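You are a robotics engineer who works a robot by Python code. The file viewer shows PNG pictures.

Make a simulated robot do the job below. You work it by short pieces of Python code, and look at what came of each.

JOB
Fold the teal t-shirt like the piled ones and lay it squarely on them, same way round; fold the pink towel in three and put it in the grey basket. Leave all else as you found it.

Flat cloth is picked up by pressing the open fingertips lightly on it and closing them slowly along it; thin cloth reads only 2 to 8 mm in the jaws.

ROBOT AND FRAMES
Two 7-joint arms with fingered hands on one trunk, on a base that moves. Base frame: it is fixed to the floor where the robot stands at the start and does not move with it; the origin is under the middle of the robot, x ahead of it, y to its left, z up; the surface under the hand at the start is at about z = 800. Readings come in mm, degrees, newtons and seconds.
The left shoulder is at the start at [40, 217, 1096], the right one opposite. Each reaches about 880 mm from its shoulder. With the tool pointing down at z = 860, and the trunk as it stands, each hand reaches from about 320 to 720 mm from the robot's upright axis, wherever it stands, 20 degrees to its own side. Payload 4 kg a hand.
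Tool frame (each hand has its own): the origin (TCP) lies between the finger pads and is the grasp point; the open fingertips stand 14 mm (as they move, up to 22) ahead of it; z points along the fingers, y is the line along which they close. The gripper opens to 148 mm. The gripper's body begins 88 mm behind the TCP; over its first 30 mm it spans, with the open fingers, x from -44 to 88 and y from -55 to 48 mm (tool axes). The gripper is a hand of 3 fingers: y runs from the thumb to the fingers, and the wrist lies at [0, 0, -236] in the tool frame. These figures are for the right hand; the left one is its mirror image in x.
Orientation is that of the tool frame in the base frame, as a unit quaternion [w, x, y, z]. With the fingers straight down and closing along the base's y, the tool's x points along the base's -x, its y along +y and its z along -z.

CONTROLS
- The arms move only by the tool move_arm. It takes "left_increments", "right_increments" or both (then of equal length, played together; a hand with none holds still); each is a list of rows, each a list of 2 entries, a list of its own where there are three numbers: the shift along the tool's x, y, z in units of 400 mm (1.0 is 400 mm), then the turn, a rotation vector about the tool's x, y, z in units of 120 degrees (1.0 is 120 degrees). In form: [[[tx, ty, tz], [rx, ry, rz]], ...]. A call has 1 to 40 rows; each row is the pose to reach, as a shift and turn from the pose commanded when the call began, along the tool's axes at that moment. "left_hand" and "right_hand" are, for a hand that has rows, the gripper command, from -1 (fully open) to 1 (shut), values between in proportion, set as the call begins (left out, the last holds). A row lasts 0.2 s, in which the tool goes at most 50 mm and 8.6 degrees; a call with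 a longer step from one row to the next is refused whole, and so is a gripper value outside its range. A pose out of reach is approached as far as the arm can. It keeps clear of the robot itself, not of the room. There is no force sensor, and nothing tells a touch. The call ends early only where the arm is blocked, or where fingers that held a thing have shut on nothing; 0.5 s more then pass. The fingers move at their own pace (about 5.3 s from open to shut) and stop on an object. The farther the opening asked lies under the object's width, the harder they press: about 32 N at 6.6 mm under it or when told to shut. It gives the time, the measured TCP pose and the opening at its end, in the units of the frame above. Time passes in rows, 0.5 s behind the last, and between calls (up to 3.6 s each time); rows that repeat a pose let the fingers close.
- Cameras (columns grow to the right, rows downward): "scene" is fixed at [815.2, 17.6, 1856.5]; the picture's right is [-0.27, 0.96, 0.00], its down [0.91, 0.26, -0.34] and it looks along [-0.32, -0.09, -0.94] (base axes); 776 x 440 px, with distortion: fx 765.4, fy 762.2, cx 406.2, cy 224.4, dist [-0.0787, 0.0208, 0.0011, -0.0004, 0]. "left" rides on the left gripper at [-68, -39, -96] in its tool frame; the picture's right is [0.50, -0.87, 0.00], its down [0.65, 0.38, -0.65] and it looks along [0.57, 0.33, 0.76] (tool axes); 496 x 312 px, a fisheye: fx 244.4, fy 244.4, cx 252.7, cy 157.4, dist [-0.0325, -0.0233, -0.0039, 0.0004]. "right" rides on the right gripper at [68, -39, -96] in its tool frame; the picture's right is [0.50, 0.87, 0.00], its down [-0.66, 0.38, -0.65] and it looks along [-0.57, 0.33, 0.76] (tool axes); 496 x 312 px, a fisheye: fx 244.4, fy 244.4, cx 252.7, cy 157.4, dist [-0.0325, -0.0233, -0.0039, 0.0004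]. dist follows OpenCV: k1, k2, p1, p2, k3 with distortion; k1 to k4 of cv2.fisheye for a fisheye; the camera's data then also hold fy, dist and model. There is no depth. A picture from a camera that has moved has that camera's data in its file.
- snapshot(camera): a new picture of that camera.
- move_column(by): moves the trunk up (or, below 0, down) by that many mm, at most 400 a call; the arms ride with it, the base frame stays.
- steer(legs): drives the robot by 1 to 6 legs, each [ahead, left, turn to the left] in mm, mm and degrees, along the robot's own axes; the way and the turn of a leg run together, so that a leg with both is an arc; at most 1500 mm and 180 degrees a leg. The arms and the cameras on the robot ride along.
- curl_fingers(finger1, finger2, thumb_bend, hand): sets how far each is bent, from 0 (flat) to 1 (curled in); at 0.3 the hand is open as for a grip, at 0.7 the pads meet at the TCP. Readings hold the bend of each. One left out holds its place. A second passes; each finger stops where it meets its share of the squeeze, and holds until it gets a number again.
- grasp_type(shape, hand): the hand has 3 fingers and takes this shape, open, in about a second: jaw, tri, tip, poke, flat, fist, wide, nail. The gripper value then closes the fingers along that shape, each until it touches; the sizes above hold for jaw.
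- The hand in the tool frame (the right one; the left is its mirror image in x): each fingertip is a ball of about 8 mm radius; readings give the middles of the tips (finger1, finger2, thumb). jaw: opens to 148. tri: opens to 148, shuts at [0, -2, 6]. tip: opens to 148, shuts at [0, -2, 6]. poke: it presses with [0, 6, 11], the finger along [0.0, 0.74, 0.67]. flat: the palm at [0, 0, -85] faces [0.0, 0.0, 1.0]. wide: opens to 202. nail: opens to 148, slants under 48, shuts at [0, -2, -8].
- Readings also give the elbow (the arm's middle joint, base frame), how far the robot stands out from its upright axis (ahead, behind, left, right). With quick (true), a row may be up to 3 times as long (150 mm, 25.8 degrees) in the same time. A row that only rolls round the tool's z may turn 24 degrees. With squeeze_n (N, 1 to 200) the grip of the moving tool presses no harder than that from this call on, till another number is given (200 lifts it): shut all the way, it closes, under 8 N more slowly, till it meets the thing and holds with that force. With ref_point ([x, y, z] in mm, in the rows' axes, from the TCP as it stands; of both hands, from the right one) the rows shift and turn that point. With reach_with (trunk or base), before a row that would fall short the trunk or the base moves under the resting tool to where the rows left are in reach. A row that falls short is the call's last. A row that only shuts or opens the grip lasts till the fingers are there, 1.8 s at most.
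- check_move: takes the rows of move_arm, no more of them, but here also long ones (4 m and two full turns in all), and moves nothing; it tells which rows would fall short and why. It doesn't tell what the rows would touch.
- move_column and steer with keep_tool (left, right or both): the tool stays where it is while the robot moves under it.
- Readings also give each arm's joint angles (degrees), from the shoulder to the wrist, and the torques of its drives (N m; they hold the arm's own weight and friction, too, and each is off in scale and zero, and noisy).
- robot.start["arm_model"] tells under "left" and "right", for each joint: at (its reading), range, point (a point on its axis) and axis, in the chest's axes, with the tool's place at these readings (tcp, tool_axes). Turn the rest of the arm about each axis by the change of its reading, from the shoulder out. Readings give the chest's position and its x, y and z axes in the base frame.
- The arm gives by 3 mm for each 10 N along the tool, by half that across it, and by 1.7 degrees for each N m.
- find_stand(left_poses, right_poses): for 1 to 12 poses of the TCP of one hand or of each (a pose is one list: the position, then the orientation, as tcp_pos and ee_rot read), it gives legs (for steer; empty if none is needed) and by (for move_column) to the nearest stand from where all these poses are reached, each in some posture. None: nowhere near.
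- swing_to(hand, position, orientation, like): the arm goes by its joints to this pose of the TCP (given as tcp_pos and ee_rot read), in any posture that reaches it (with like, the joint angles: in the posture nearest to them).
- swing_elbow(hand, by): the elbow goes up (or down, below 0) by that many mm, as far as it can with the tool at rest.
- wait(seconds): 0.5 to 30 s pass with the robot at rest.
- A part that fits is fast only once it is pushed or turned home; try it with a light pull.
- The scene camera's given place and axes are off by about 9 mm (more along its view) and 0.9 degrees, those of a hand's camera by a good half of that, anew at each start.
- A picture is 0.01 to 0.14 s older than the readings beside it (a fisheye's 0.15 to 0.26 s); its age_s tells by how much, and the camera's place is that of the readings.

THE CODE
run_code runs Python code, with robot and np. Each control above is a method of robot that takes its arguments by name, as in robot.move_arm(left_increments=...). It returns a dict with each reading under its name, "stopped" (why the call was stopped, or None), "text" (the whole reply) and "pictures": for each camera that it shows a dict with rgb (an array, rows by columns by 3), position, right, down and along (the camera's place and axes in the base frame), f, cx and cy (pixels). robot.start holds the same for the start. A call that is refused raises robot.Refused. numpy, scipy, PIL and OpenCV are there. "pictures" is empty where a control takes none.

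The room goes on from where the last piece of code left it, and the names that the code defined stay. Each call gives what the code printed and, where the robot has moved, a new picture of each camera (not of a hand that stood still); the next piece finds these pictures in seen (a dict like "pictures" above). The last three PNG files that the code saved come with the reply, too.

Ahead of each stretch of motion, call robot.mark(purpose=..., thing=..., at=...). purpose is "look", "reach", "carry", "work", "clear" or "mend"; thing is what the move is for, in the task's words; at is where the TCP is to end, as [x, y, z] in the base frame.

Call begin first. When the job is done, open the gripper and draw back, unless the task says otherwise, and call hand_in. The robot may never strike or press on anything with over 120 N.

Request:
begin()

```text
The code runs in /workdir/runs/start0.
clock: 0.0
left_tcp_pos: [438.4, 112.4, 925.6]
left_ee_rot: [-0.001, -0.004, 1.0, 0.001]
left_width: 147.9
left_shape: jaw
left_bend: [0.3, 0.3, 0.3]
left_fingertips: [[-70.5, 41.1, 5.8], [71.8, 41.3, 5.8], [-0.3, -82.3, 6.0]]
left_joint angles: [104.5, 31.4, -96.4, 112.7, -111.1, 104.6, -42.2]
left_joint torques: [17.35, -1.52, 6.27, -2.05, -0.08, -0.14, 0.05]
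left_elbow: [358.0, 381.0, 1175.0]
right_tcp_pos: [389.6, -230.0, 1003.1]
right_ee_rot: [-0.001, -0.001, 1.0, 0.0]
right_width: 147.9
right_shape: jaw
right_bend: [0.3, 0.3, 0.3]
right_fingertips: [[70.9, 41.5, 5.5], [-71.0, 40.5, 7.0], [-0.7, -81.2, 6.1]]
right_joint angles: [99.6, 49.6, -72.2, 121.6, -123.2, 137.5, 113.6]
right_joint torques: [19.97, -0.93, 6.56, -3.53, -0.02, 0.0, -0.25]
right_elbow: [293.0, -476.0, 1148.0]
trunk travel left (down, up): [-266.0, 240.0]
robot x, y, heading: [1.3, -4.3, -0.1]
stands out: [530.0, 280.0, 440.0, 550.0]
chest position: [4.8, -0.6, 1095.2]
chest axes: [[1.0, 0.0, -0.0044], [0.0, 1.0, 0.0006], [0.0044, -0.0006, 1.0]]
at 0 s; pictures: scene, right, left
```

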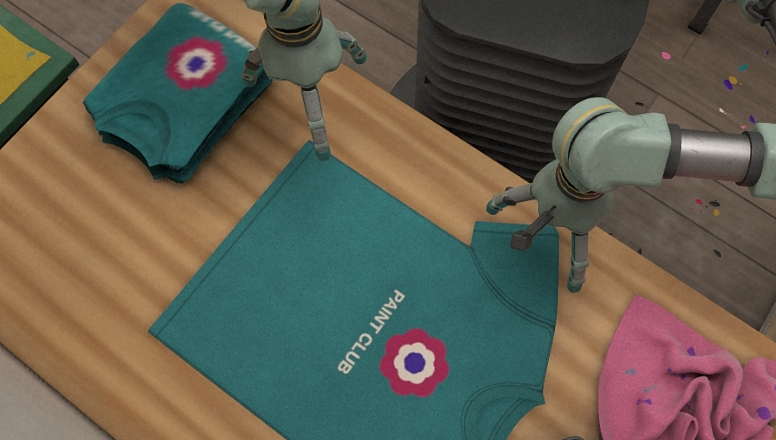

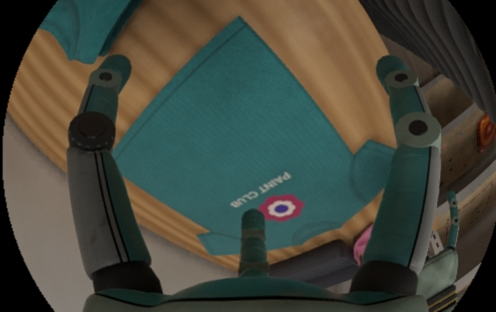

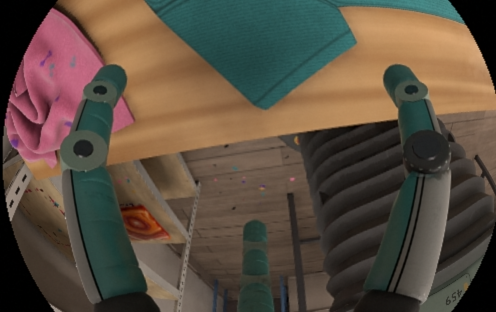

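```python
import cv2, json
from PIL import Image
S=robot.start
print(S.keys())
for k,v in S['pictures'].items():
    print(k,{a:b for a,b in v.items() if a!='rgb'})
print(json.dumps(S['arm_model'],default=str))
def save(p,name,s=2,crop=None):
    im=p['rgb'] if isinstance(p,dict) else p
    if crop: im=im[crop[1]:crop[3],crop[0]:crop[2]]
    Image.fromarray(cv2.resize(np.ascontiguousarray(im),None,fx=s,fy=s,interpolation=cv2.INTER_CUBIC)).save(name)
save(S['pictures']['scene'],'s.png',2)
save(S['pictures']['right'],'r.png',3)
save(S['pictures']['left'],'l.png',3)
```

```text
dict_keys(['stopped', 'text', 'clock', 'left_tcp_pos', 'left_ee_rot', 'left_width', 'left_shape', 'left_bend', 'left_fingertips', 'left_joint angles', 'left_joint torques', 'left_elbow', 'right_tcp_pos', 'right_ee_rot', 'right_width', 'right_shape', 'right_bend', 'right_fingertips', 'right_joint angles', 'right_joint torques', 'right_elbow', 'trunk travel left (down, up)', 'robot x, y, heading', 'stands out', 'chest position', 'chest axes', 'pictures', 'arm_model'])
scene {'position': array([ 815.2,   17.6, 1856.5]), 'right': array([-0.2716,  0.9624,  0.    ]), 'down': array([ 0.9062,  0.2558, -0.3367]), 'along': array([-0.3241, -0.0915, -0.9416]), 'f': 765.4, 'cx': 406.2, 'cy': 224.4, 'fy': 762.2, 'dist': array([-0.0787,  0.0208,  0.0011, -0.0004,  0.    ]), 'model': 'radial', 'age_s': 0.12}
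right {'position': array([ 322.6, -269.3, 1099.3]), 'right': array([-0.5  ,  0.866,  0.003]), 'down': array([0.6575, 0.3774, 0.6522]), 'along': array([ 0.5637,  0.3281, -0.7581]), 'f': 244.4, 'cx': 252.7, 'cy': 157.4, 'fy': 244.4, 'dist': array([-0.0325, -0.0233, -0.0039,  0.0004]), 'model': 'fisheye', 'age_s': 0.233}
left {'position': array([ 509.6,   72.6, 1021.5]), 'right': array([-0.4937, -0.8696, -0.0009]), 'down': array([-0.6551,  0.3712,  0.6581]), 'along': array([-0.5719,  0.3255, -0.753 ]), 'f': 244.4, 'cx': 252.7, 'cy': 157.4, 'fy': 244.4, 'dist': array([-0.0325, -0.0233, -0.0039,  0.0004]), 'model': 'fisheye', 'age_s': 0.222}
{"left": {"at": [104.53, 31.37, -96.38, 112.66, -111.13, 104.63, -42.2], "range": [[-66.0, 170.0], [-23.0, 147.0], [-147.0, 147.0], [2.0, 144.0], [-164.0, 164.0], [-164.0, 164.0], [-172.0, 172.0]], "point": [[35.2, 147.0, 0.9], [35.2, 217.2, 0.9], [125.7, 274.2, 24.7], [352.6, 381.8, 81.1], [396.7, 299.0, 82.0], [428.8, 113.2, 70.5], [429.1, 113.3, 15.5]], "axis": [[0.0, -1.0, 0.0006], [-0.2552, 0.0005, 0.9669], [-0.8256, -0.5206, -0.2176], [0.1976, 0.0944, -0.9757], [-0.1696, 0.9836, 0.0608], [0.6334, 0.5865, 0.5049], [-0.0064, -0.0011, 1.0]], "slides": [false, false, false, false, false, false, false], "tcp": [430.3, 113.5, -165.2], "tool_axes": [[-0.9999, -0.0084, -0.0064], [-0.0084, 1.0, 0.0011], [0.0064, 0.0011, -1.0]]}, "right": {"at": [99.55, 49.64, -72.23, 121.56, -123.18, 137.48, 113.65], "range": [[-66.0, 170.0], [-23.0, 147.0], [-147.0, 147.0], [2.0, 144.0], [-164.0, 164.0], [-164.0, 164.0], [-172.0, 172.0]], "point": [[35.2, -145.8, 1.1], [35.2, -215.9, 1.1], [105.1, -299.4, 13.2], [288.2, -475.7, 54.3], [335.5, -403.3, 90.7], [379.2, -228.7, 148.0], [379.6, -228.7, 93.0]], "axis": [[0.0, -1.0, 0.0006], [0.1702, -0.0006, -0.9854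], [0.6382, -0.7619, 0.1107], [-0.3912, -0.1971, 0.8989], [0.231, 0.9245, 0.3033], [-0.3447, 0.7923, -0.5035], [0.0072, -0.001, -1.0]], "slides": [false, false, false, false, false, false, false], "tcp": [380.9, -228.9, -87.7], "tool_axes": [[-1.0, -0.0012, -0.0072], [-0.0012, 1.0, -0.001], [0.0072, -0.001, -1.0]]}}
at 0 s; pictures: s.png, r.png, l.png
```

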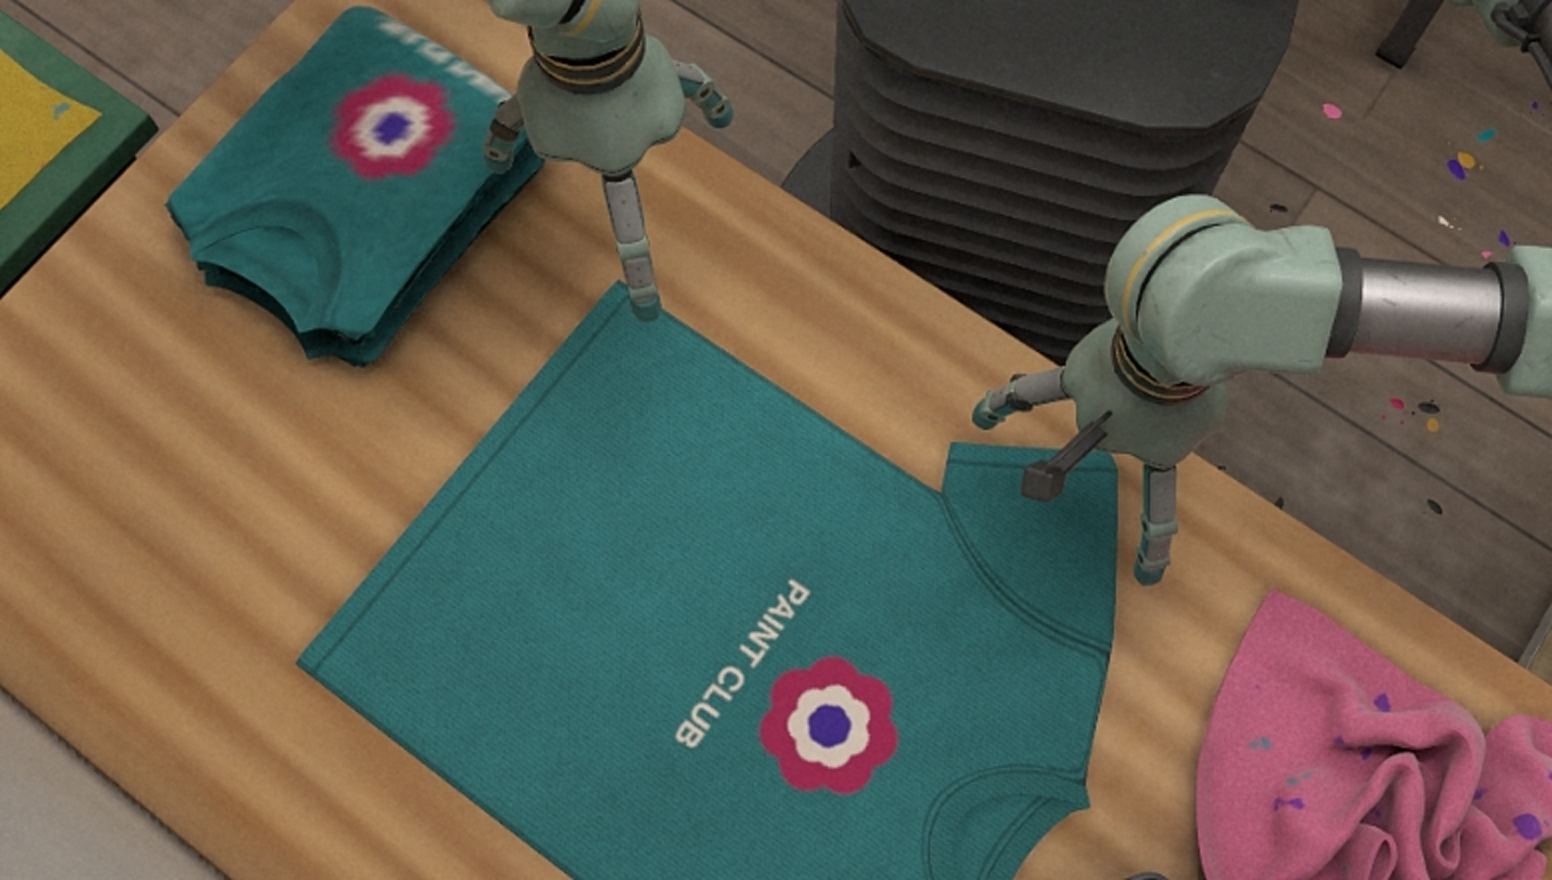

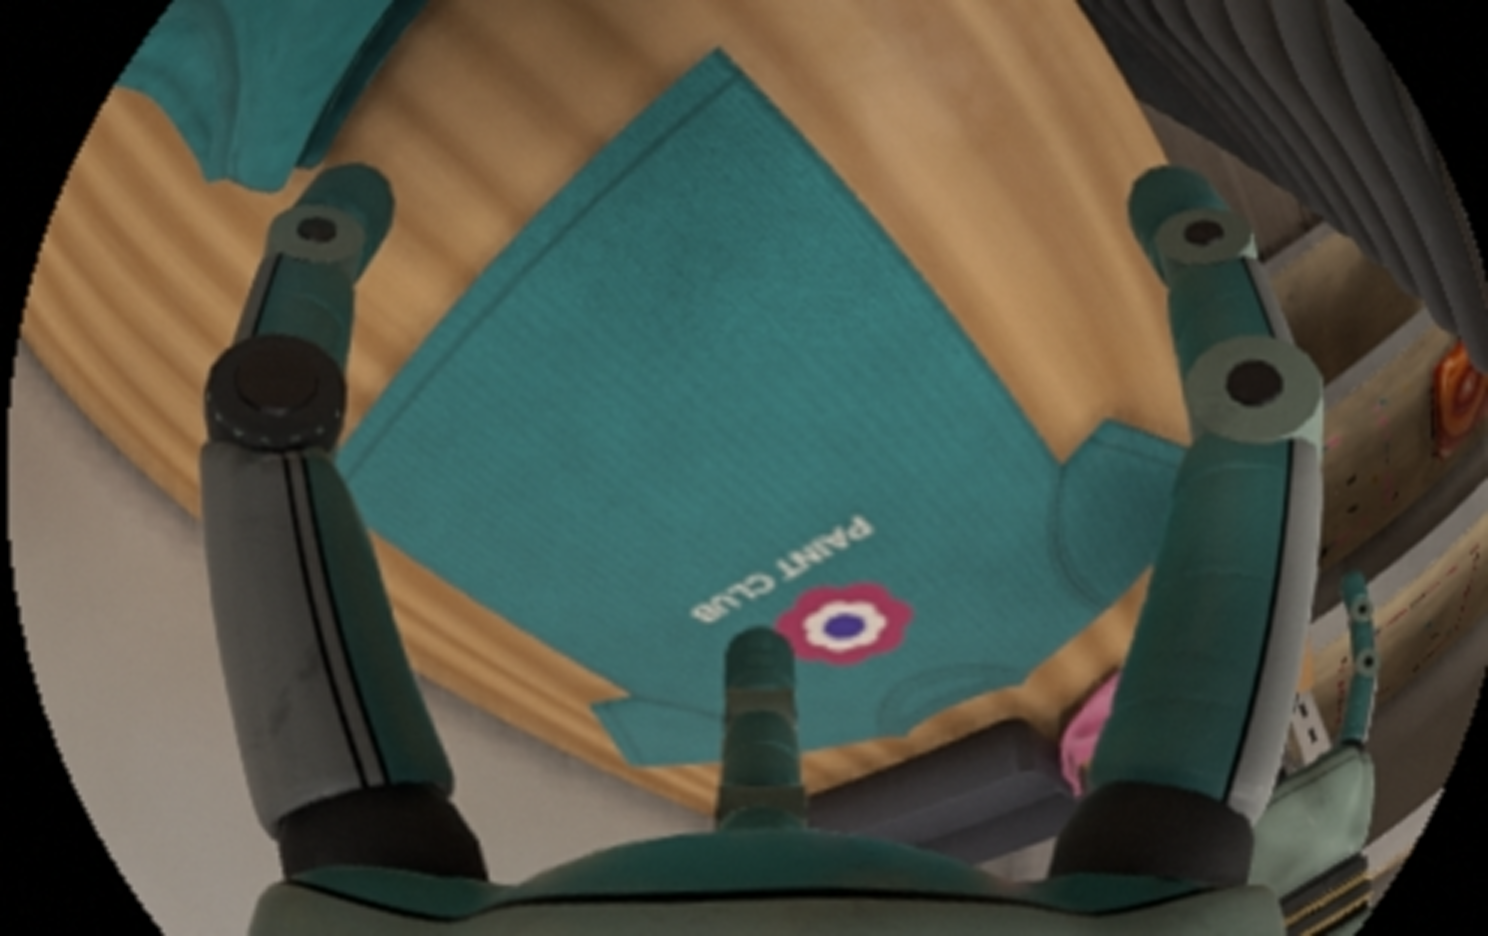

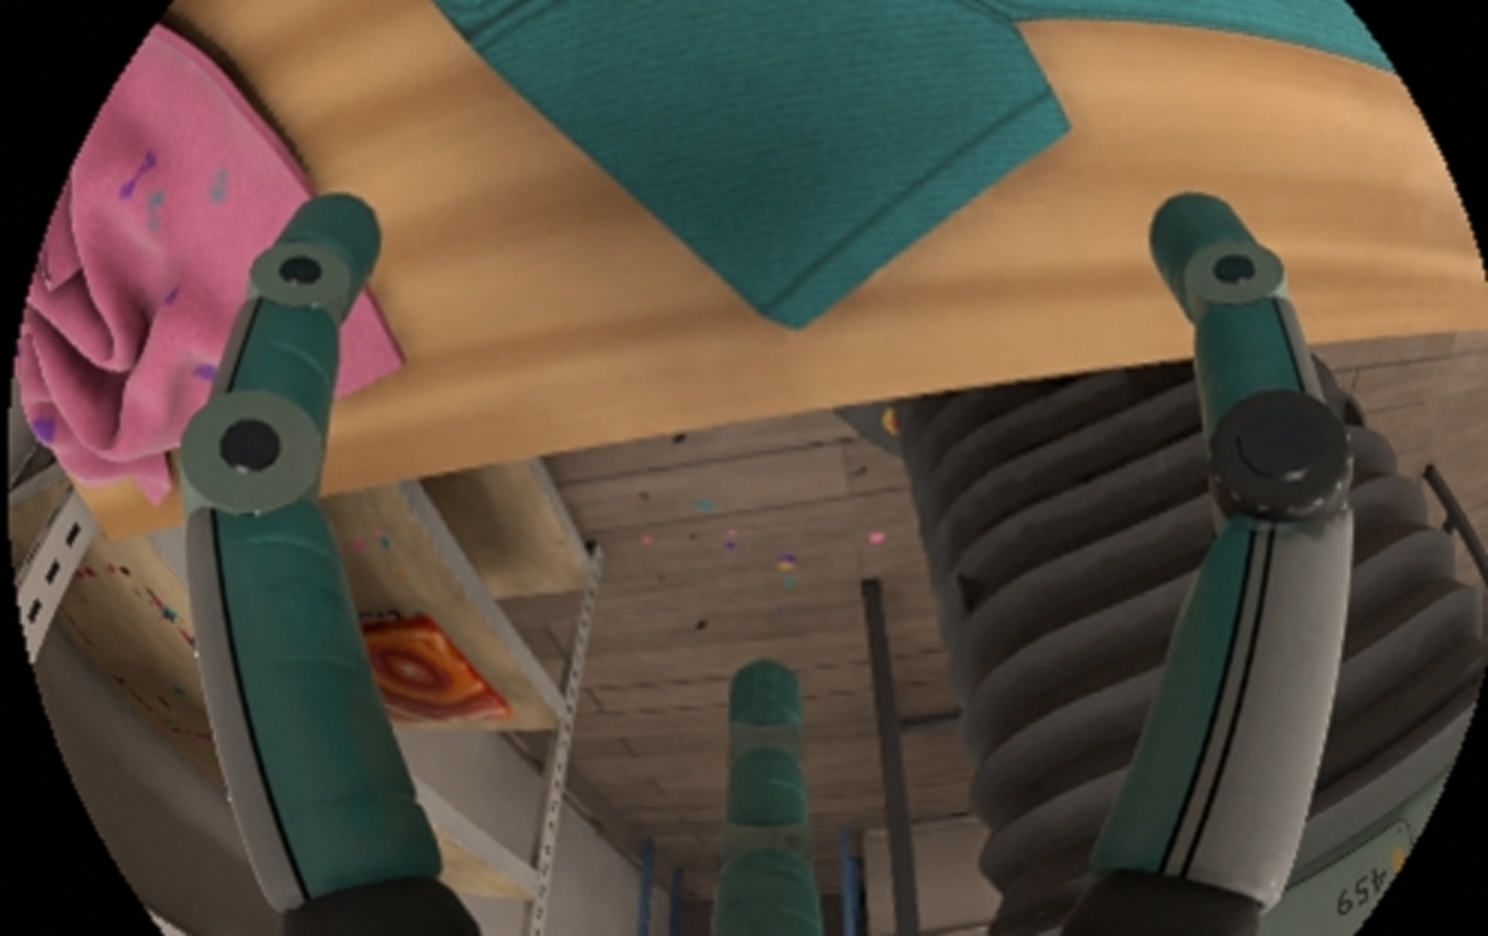

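```python
from scipy.spatial.transform import Rotation as Rot
def camR(p): return np.array([p['right'],p['down'],p['along']])
def proj(p,P):
    P=np.asarray(P,float); sh=P.shape[:-1]; P=P.reshape(-1,3)
    c=(P-p['position'])@camR(p).T
    d=p['dist']
    if p['model']=='fisheye':
        r=np.hypot(c[:,0],c[:,1])+1e-9; th=np.arctan2(r,c[:,2])
        td=th*(1+d[0]*th**2+d[1]*th**4+d[2]*th**6+d[3]*th**8)
        u=p['f']*td*c[:,0]/r+p['cx']; v=p['fy']*td*c[:,1]/r+p['cy']
        bad=th>1.3; u[bad]=-999; v[bad]=-999
    else:
        x=c[:,0]/c[:,2]; y=c[:,1]/c[:,2]; r2=x*x+y*y
        k=1+d[0]*r2+d[1]*r2**2+d[4]*r2**3
        xd=x*k+2*d[2]*x*y+d[3]*(r2+2*x*x); yd=y*k+d[2]*(r2+2*y*y)+2*d[3]*x*y
        u=p['f']*xd+p['cx']; v=p['fy']*yd+p['cy']
    return np.stack([u,v],-1).reshape(*sh,2)
def ray(p,uv):
    K=np.array([[p['f'],0,p['cx']],[0,p['fy'],p['cy']],[0,0,1.]])
    a=np.array(uv,float).reshape(-1,1,2)
    if p['model']=='fisheye': n=cv2.fisheye.undistortPoints(a,K,np.array(p['dist'],float))
    else: n=cv2.undistortPoints(a,K,np.array(p['dist'],float))
    n=n.reshape(-1,2); d=np.c_[n,np.ones(len(n))]@camR(p)
    return d/np.linalg.norm(d,axis=1)[:,None]
def back(p,uv,z=800):
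    d=ray(p,uv); t=(z-p['position'][2])/d[:,2]
    return (p['position']+d*t[:,None]).squeeze()
def tri(obs):
    A=np.zeros((3,3));b=np.zeros(3)
    for p,uv in obs:
        d=ray(p,uv)[0];M=np.eye(3)-np.outer(d,d);A+=M;b+=M@p['position']
    X=np.linalg.solve(A,b)
    return X,[np.round(proj(p,X)-uv,1) for p,uv in obs]
def ortho(p,name=None,z=800,xr=(150,1050),yr=(-750,750),s=1.0,grid=100):
    # image: up=+x, left=+y
    xs=np.arange(xr[1],xr[0],-1/s); ys=np.arange(yr[1],yr[0],-1/s)
    X,Y=np.meshgrid(xs,ys,indexing='ij')
    uv=proj(p,np.stack([X,Y,np.full_like(X,z)],-1)).astype(np.float32)
    im=cv2.remap(np.ascontiguousarray(p['rgb']),uv[...,0],uv[...,1],cv2.INTER_CUBIC)
    if grid:
        ov=im.copy()
        for x in range(int(np.ceil(xr[0]/grid)*grid),xr[1],grid):
            r=int((xr[1]-x)*s); cv2.line(ov,(0,r),(im.shape[1],r),(255,255,255),1); cv2.putText(im,str(x),(2,r-2),0,0.45,(255,255,0),1);cv2.putText(ov,str(x),(2,r-2),0,0.45,(255,255,0),1)
        for y in range(int(np.ceil(yr[0]/grid)*grid),yr[1],grid):
            c=int((yr[1]-y)*s); cv2.line(ov,(c,0),(c,im.shape[0]),(255,255,255),1); cv2.putText(im,str(y),(c+2,12),0,0.45,(255,255,0),1);cv2.putText(ov,str(y),(c+2,12),0,0.45,(255,255,0),1)
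        im=cv2.addWeighted(im,0.7,ov,0.3,0)
    if name: Image.fromarray(im).save(name)
    return im
P0=S['pictures']
ortho(P0['scene'],'os.png');ortho(P0['right'],'or.png');ortho(P0['left'],'ol.png')
sc,rc,lc=P0['scene'],P0['right'],P0['left']
print(tri([(sc,(309,141)),(rc,(239.7,15.7))]))
print(tri([(sc,(414.5,362.5)),(rc,(281.3,208.3))]))
print(tri([(sc,(475.5,221)),(rc,(369,140)),(lc,(356.7,42.3))]))
print(tri([(sc,(471,246.5)),(rc,(354,154)),(lc,(338.3,6.7))]))
```

```text
(array([ 361.54412458, -264.06357101,  801.91096673]), [array([ 0.3, -0.1]), array([-0.5, -0. ])])
(array([641.82579999, -17.67725206, 793.23543718]), [array([ 1.2, -0.5]), array([-0.8,  0. ])])
(array([417.7871314 ,  10.21328354, 797.99295709]), [array([-0.8, -0.4]), array([-0.7,  0.4]), array([-1.1,  1.6])])
(array([456.90084829,  12.80855309, 793.13447917]), [array([-1.4, -0.2]), array([-0.6,  0.6]), array([-1.4,  2.2])])
at 0 s; pictures: os.png, or.png, ol.png
```

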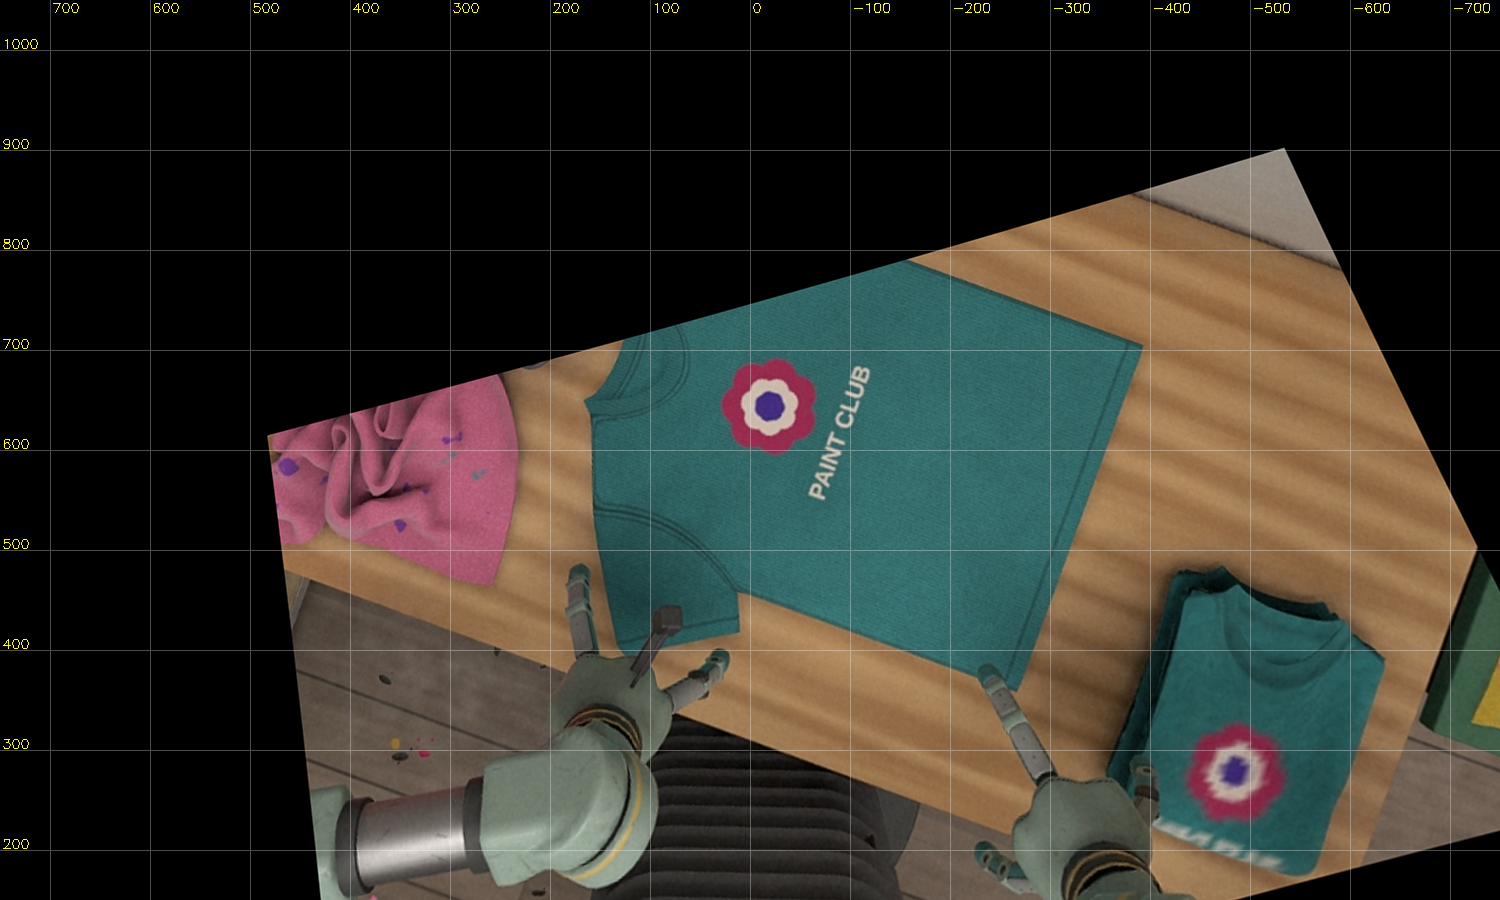

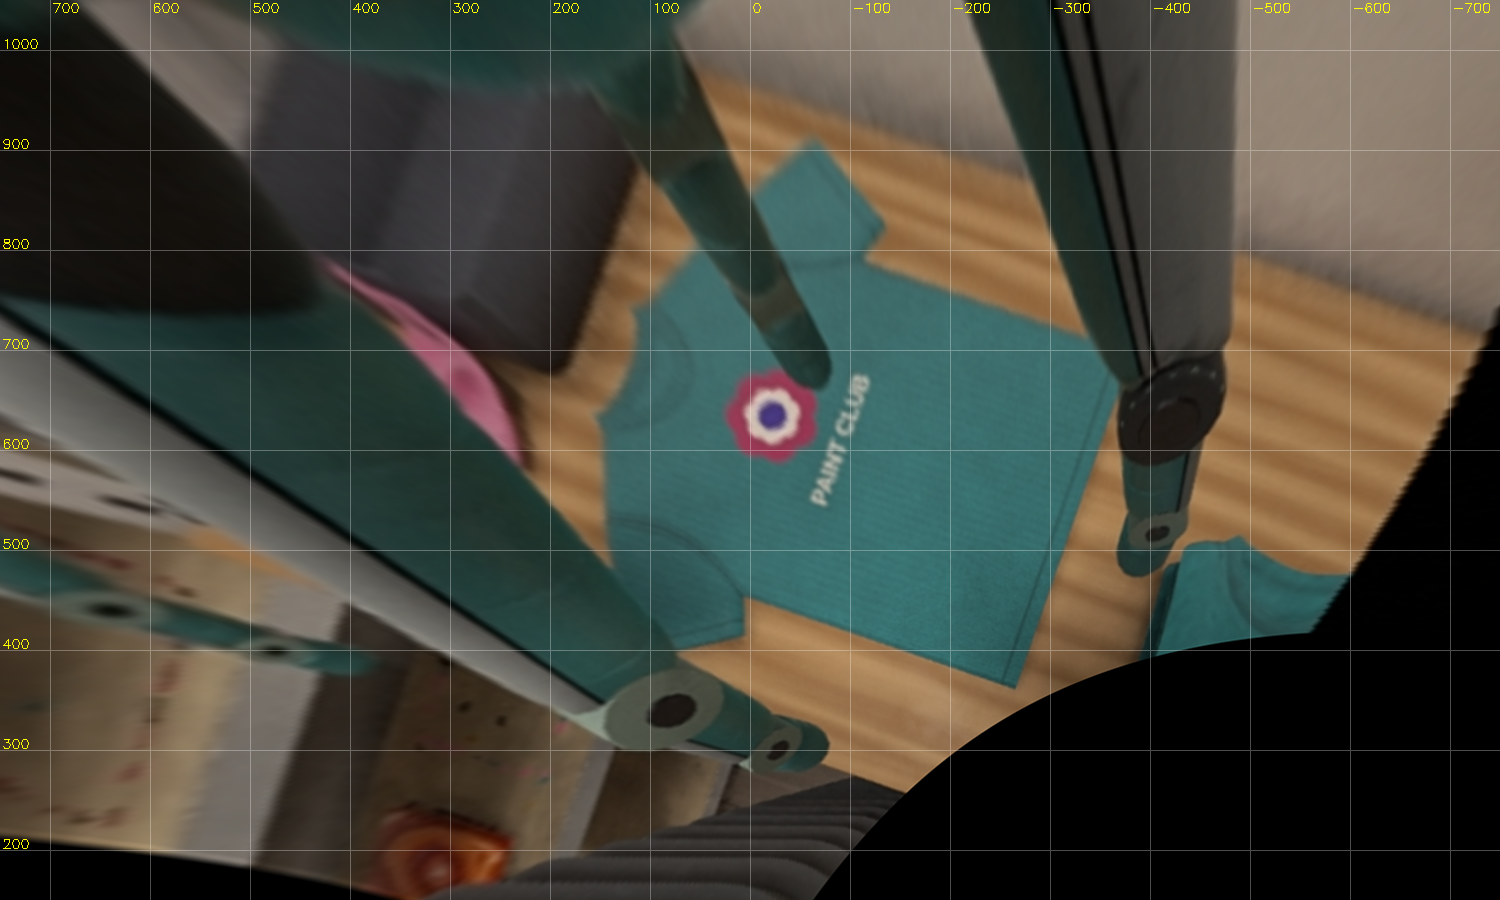

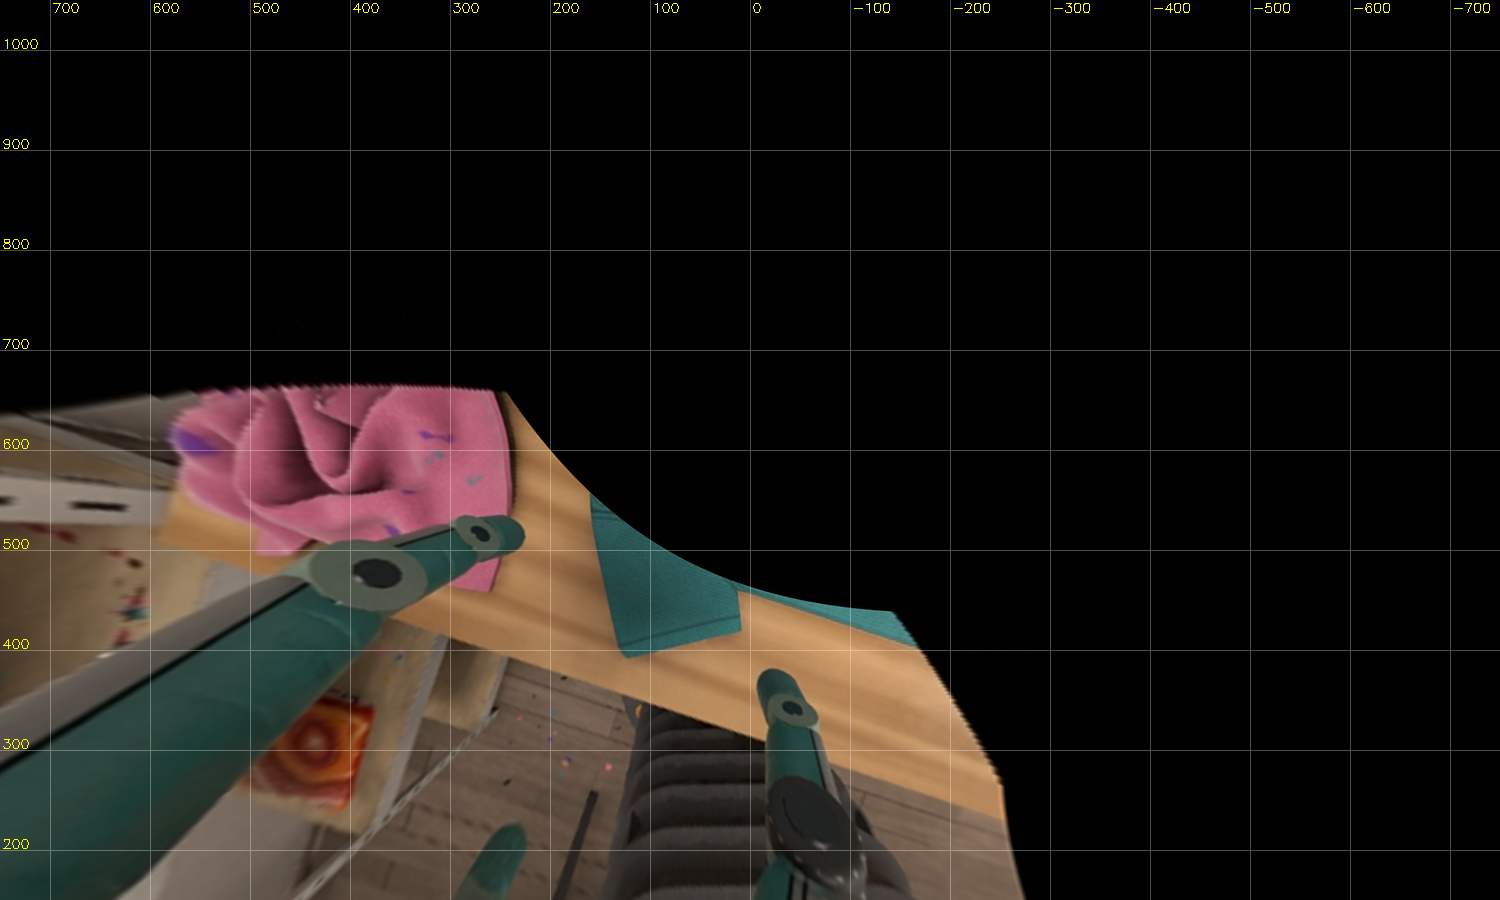

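```python
def snap(cam,n=1):
    ps=[]
    for i in range(n):
        r=robot.snapshot(camera=cam); ps.append(r['pictures'][cam])
    p=dict(ps[-1]); p['rgb']=np.mean([q['rgb'].astype(float) for q in ps],0).round().astype(np.uint8)
    return p
sc=snap('scene',4); rc=snap('right',4); lc=snap('left',2)
def gam(im,g=0.65): return (255*(im/255.)**g).astype(np.uint8)
save(gam(sc['rgb']),'a.png',5,(60,0,300,200))
save(gam(rc['rgb']),'b.png',7,(20,0,180,90))
print(tri([(sc,(182,169)),(rc,(94,62.5))]))
print(tri([(sc,(149,165)),(rc,(69,60))]))
print(robot.snapshot(camera='scene')['text'])
```

```text
(array([ 474.45491818, -411.99013284,  846.95689488]), [array([2.5, 1.3]), array([-2.6, -0.6])])
(array([ 483.3013906 , -458.56496883,  849.12757963]), [array([3.2, 2.2]), array([-3.1, -0.9])])
taken
at 0 s; pictures: a.png, b.png
```

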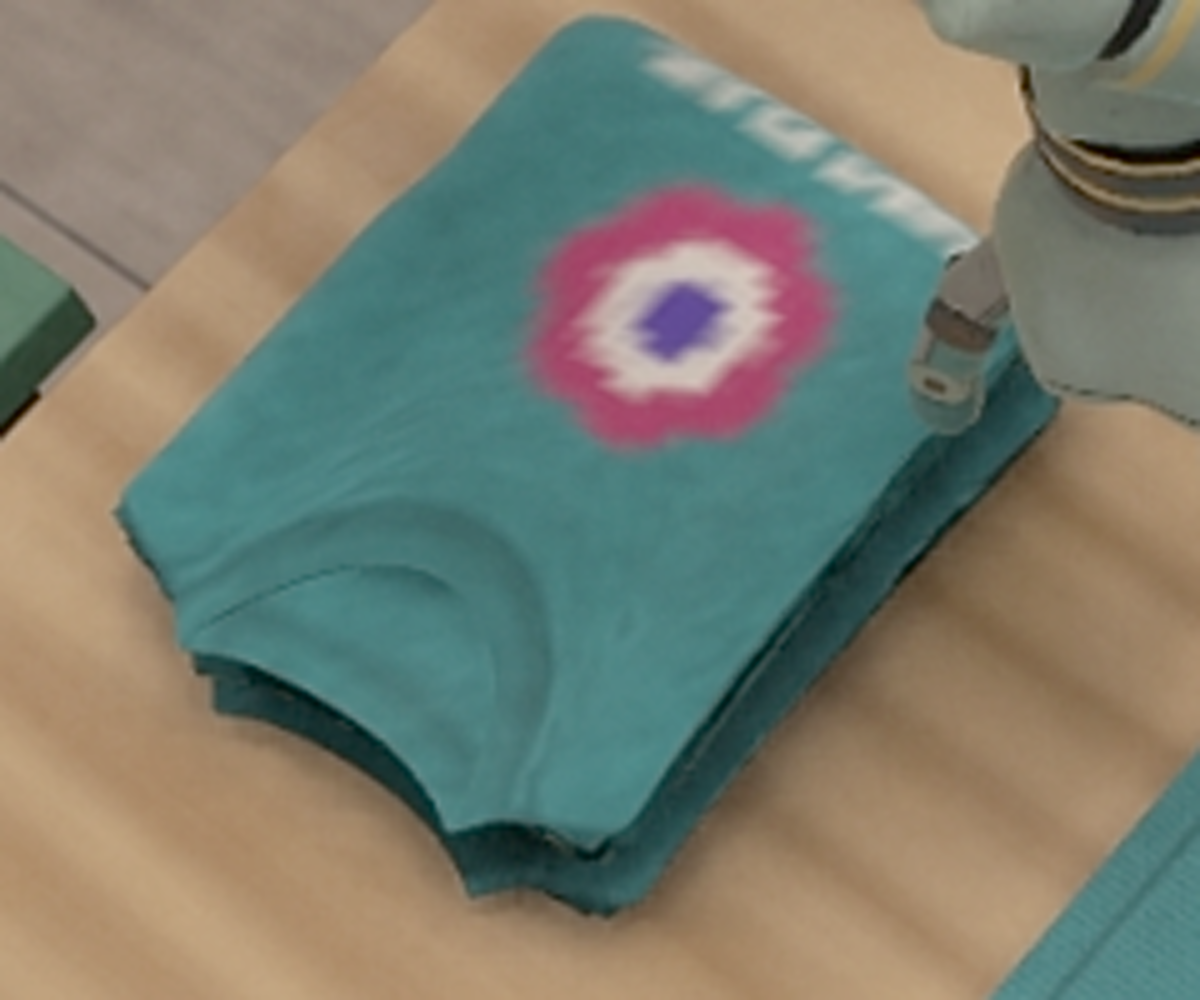

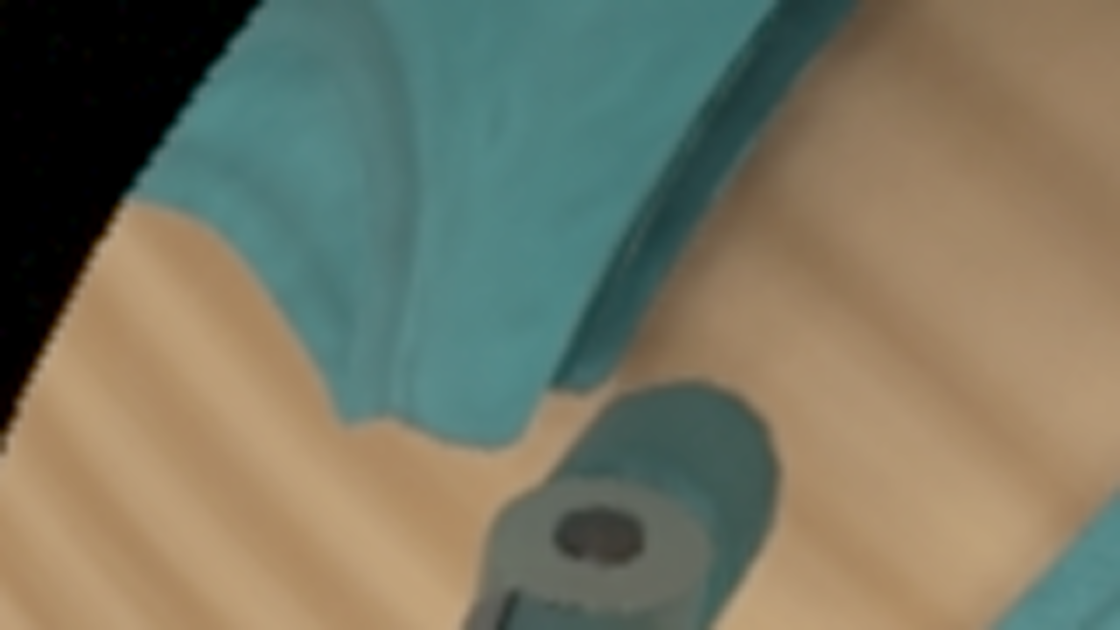

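```python
e=back(sc,[(335/2,692/2*0+0)],800) if False else None
# table edges in scene picture
near=back(sc,[(345,63),(400,102),(520,180),(620,242),(740,322)],800)
print(near, np.degrees(np.arctan(np.polyfit(near[:,1],near[:,0],1)[0])))
TH=np.radians(-19.3)
A=np.array([np.cos(TH),np.sin(TH),0]);L=np.array([-np.sin(TH),np.cos(TH),0]);Z=np.array([0,0,1.])
def W(a,l,z): return a*A+l*L+z*Z
def T(P): P=np.asarray(P,float); return np.stack([P@A,P@L,P@Z],-1)
def ortho(p,name=None,z=800,ar=(250,980),lr=(-560,800),s=1.1,grid=50,g=0.8):
    xs=np.arange(ar[1],ar[0],-1/s); ys=np.arange(lr[1],lr[0],-1/s)
    X,Y=np.meshgrid(xs,ys,indexing='ij')
    uv=proj(p,X[...,None]*A+Y[...,None]*L+z*Z).astype(np.float32)
    im=gam(cv2.remap(np.ascontiguousarray(p['rgb']),uv[...,0],uv[...,1],cv2.INTER_CUBIC),g)
    if grid:
        ov=im.copy();tx=[]
        for x in range(int(np.ceil(ar[0]/grid)*grid),ar[1],grid):
            r=int((ar[1]-x)*s); cv2.line(ov,(0,r),(im.shape[1],r),(255,255,255),1); tx.append((x,(2,r-2)))
        for y in range(int(np.ceil(lr[0]/grid)*grid),lr[1],grid):
            c=int((lr[1]-y)*s); cv2.line(ov,(c,0),(c,im.shape[0]),(255,255,255),1); tx.append((y,(c+2,12)))
        im=cv2.addWeighted(im,0.75,ov,0.25,0)
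        for t,o in tx: cv2.putText(im,str(t),o,0,0.42,(255,255,0),1)
    if name: Image.fromarray(im).save(name)
    return im
ortho(sc,'a.png');ortho(sc,'b.png',z=842,ar=(280,660),lr=(-540,-180),s=2.5);ortho(rc,'c.png',z=795)
print(T(near))
```

```text
[[ 213.95694749 -253.45162521  800.        ]
 [ 258.25805219 -149.66047802  800.        ]
 [ 336.75104749   59.97867309  800.        ]
 [ 392.91098416  223.45546955  800.        ]
 [ 464.80945929  412.51007008  800.        ]] 20.436252468879353
[[ 285.70218063 -168.49203448  800.        ]
 [ 293.20913742  -55.89169829  800.        ]
 [ 298.00214435  167.9089967   800.        ]
 [ 296.97451193  340.76022011  800.        ]
 [ 302.34709468  542.95361284  800.        ]]
at 0 s; pictures: a.png, b.png, c.png
```

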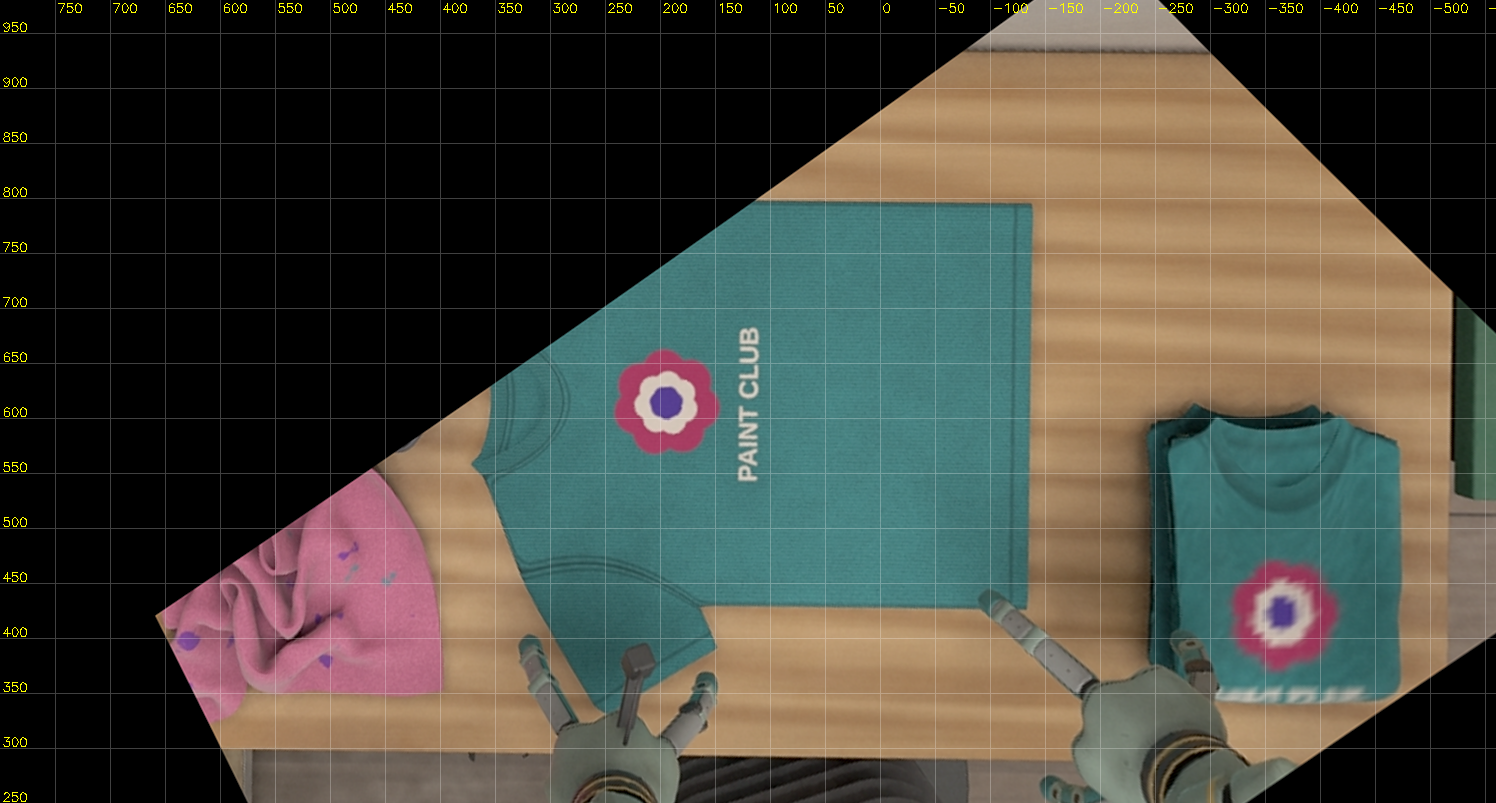

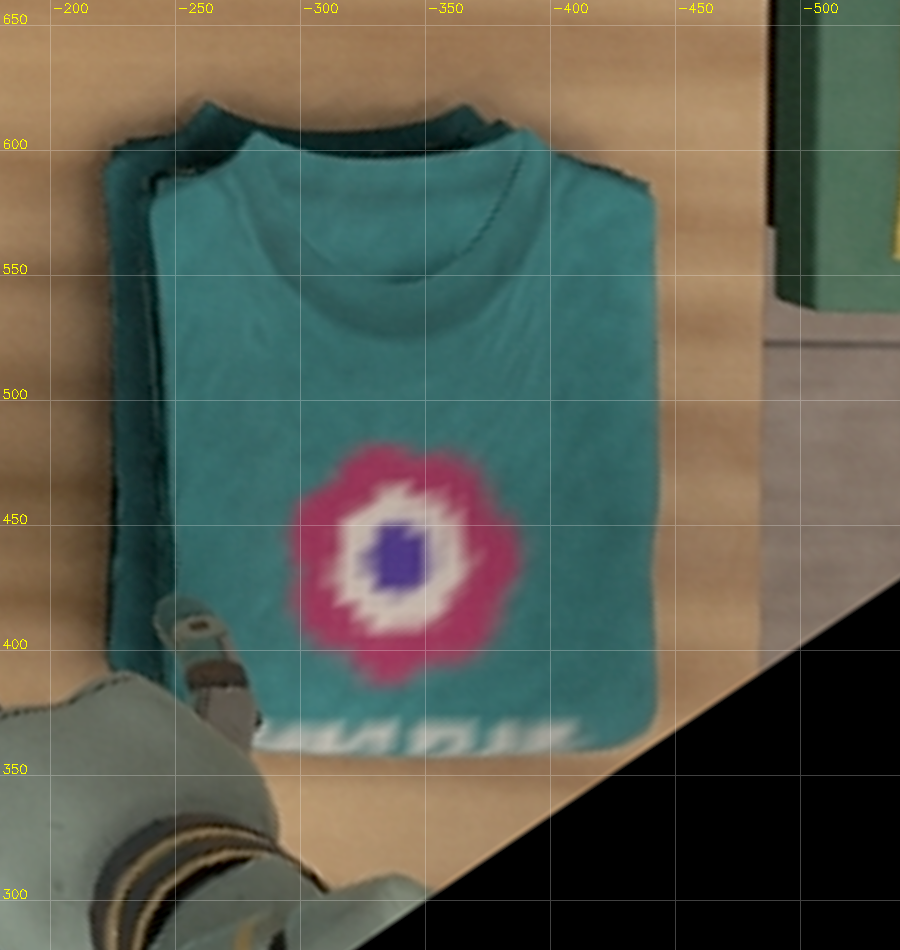

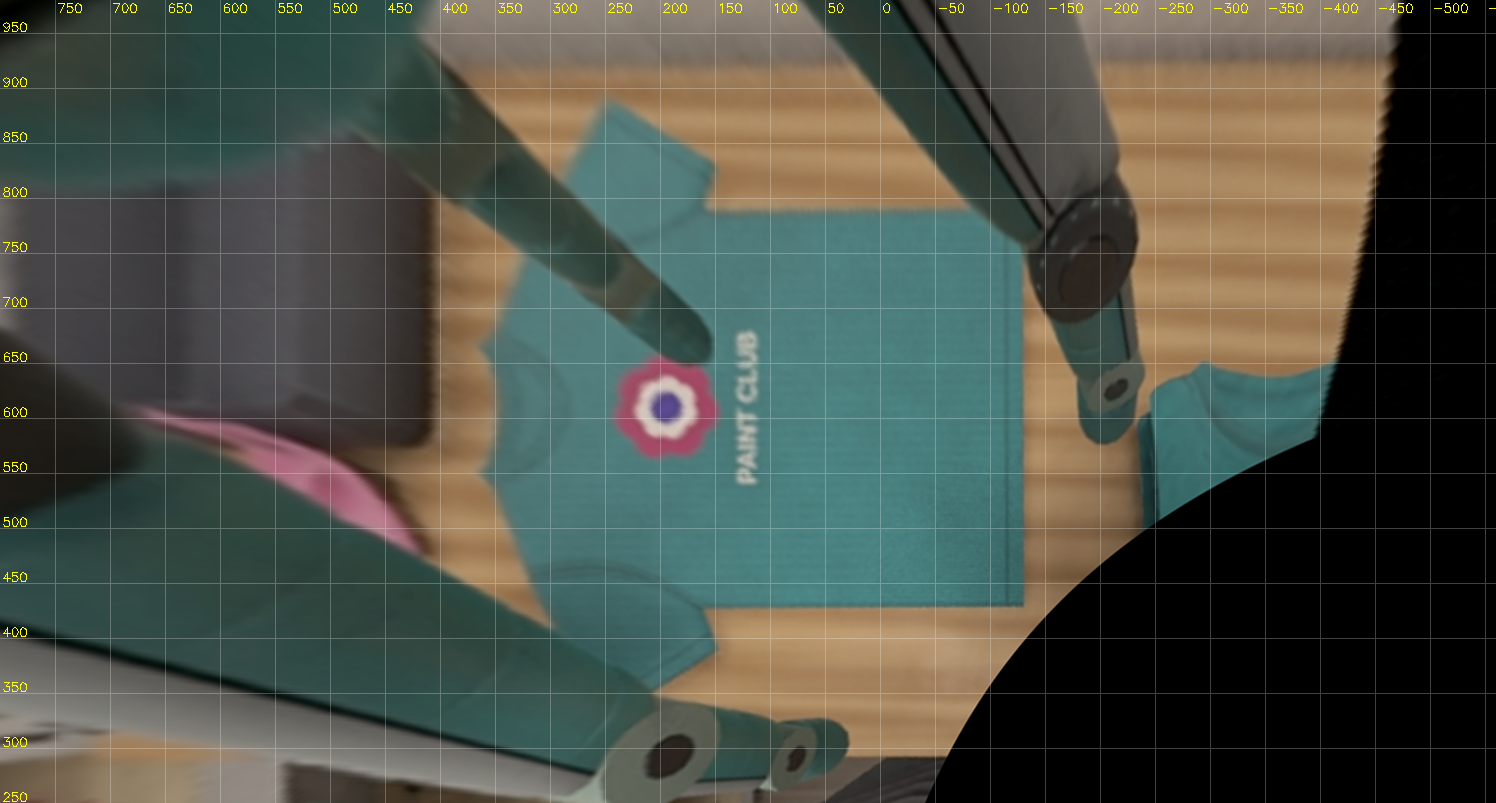

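```python
ortho(lc,'a.png',z=0,ar=(-900,700),lr=(-500,1300),s=0.55,grid=100)
ortho(sc,'b.png',z=0,ar=(-700,700),lr=(-1200,1000),s=0.55,grid=100)
save(gam(lc['rgb']),'c.png',5,(0,100,260,312))
print(T(back(lc,[(198,183)],0)))
def quat(R): q=Rot.from_matrix(R).as_quat(); return [q[3],q[0],q[1],q[2]]
def mat(q): return Rot.from_quat([q[1],q[2],q[3],q[0]]).as_matrix()
def ori(yaw=180,ta=0,tl=0):
    # yaw: direction of tool y in table frame (deg from +a, CCW); ta/tl: fingers lean toward +a / +l (deg)
    y=np.cos(np.radians(yaw))*A+np.sin(np.radians(yaw))*L; z=-Z; R=np.c_[np.cross(y,z),y,z]
    return Rot.from_rotvec(np.radians(-ta*L+tl*A)).as_matrix()@R
print(ori(180,20,0)[:,2]@A, ori(180,0,20)[:,2]@L)
def pose(a,l,z,R): return list(map(float,W(a,l,z)))+list(map(float,quat(R)))
r=robot.find_stand(left_poses=[pose(513,314,815,ori()),pose(450,314,1230,ori()),pose(700,314,830,ori())],right_poses=[pose(513,-103,815,ori()),pose(450,-103,1230,ori()),pose(700,-103,830,ori())])
print(r['text'])
```

```text
[-569.91945196  772.68285095    0.        ]
0.34202014332566866 0.34202014332566866
legs: [[150.0, 75.0, 0.0], [0.0, 0.0, -15.0]]
by: -100.0
at 0 s; pictures: scene, a.png, b.png, c.png
```

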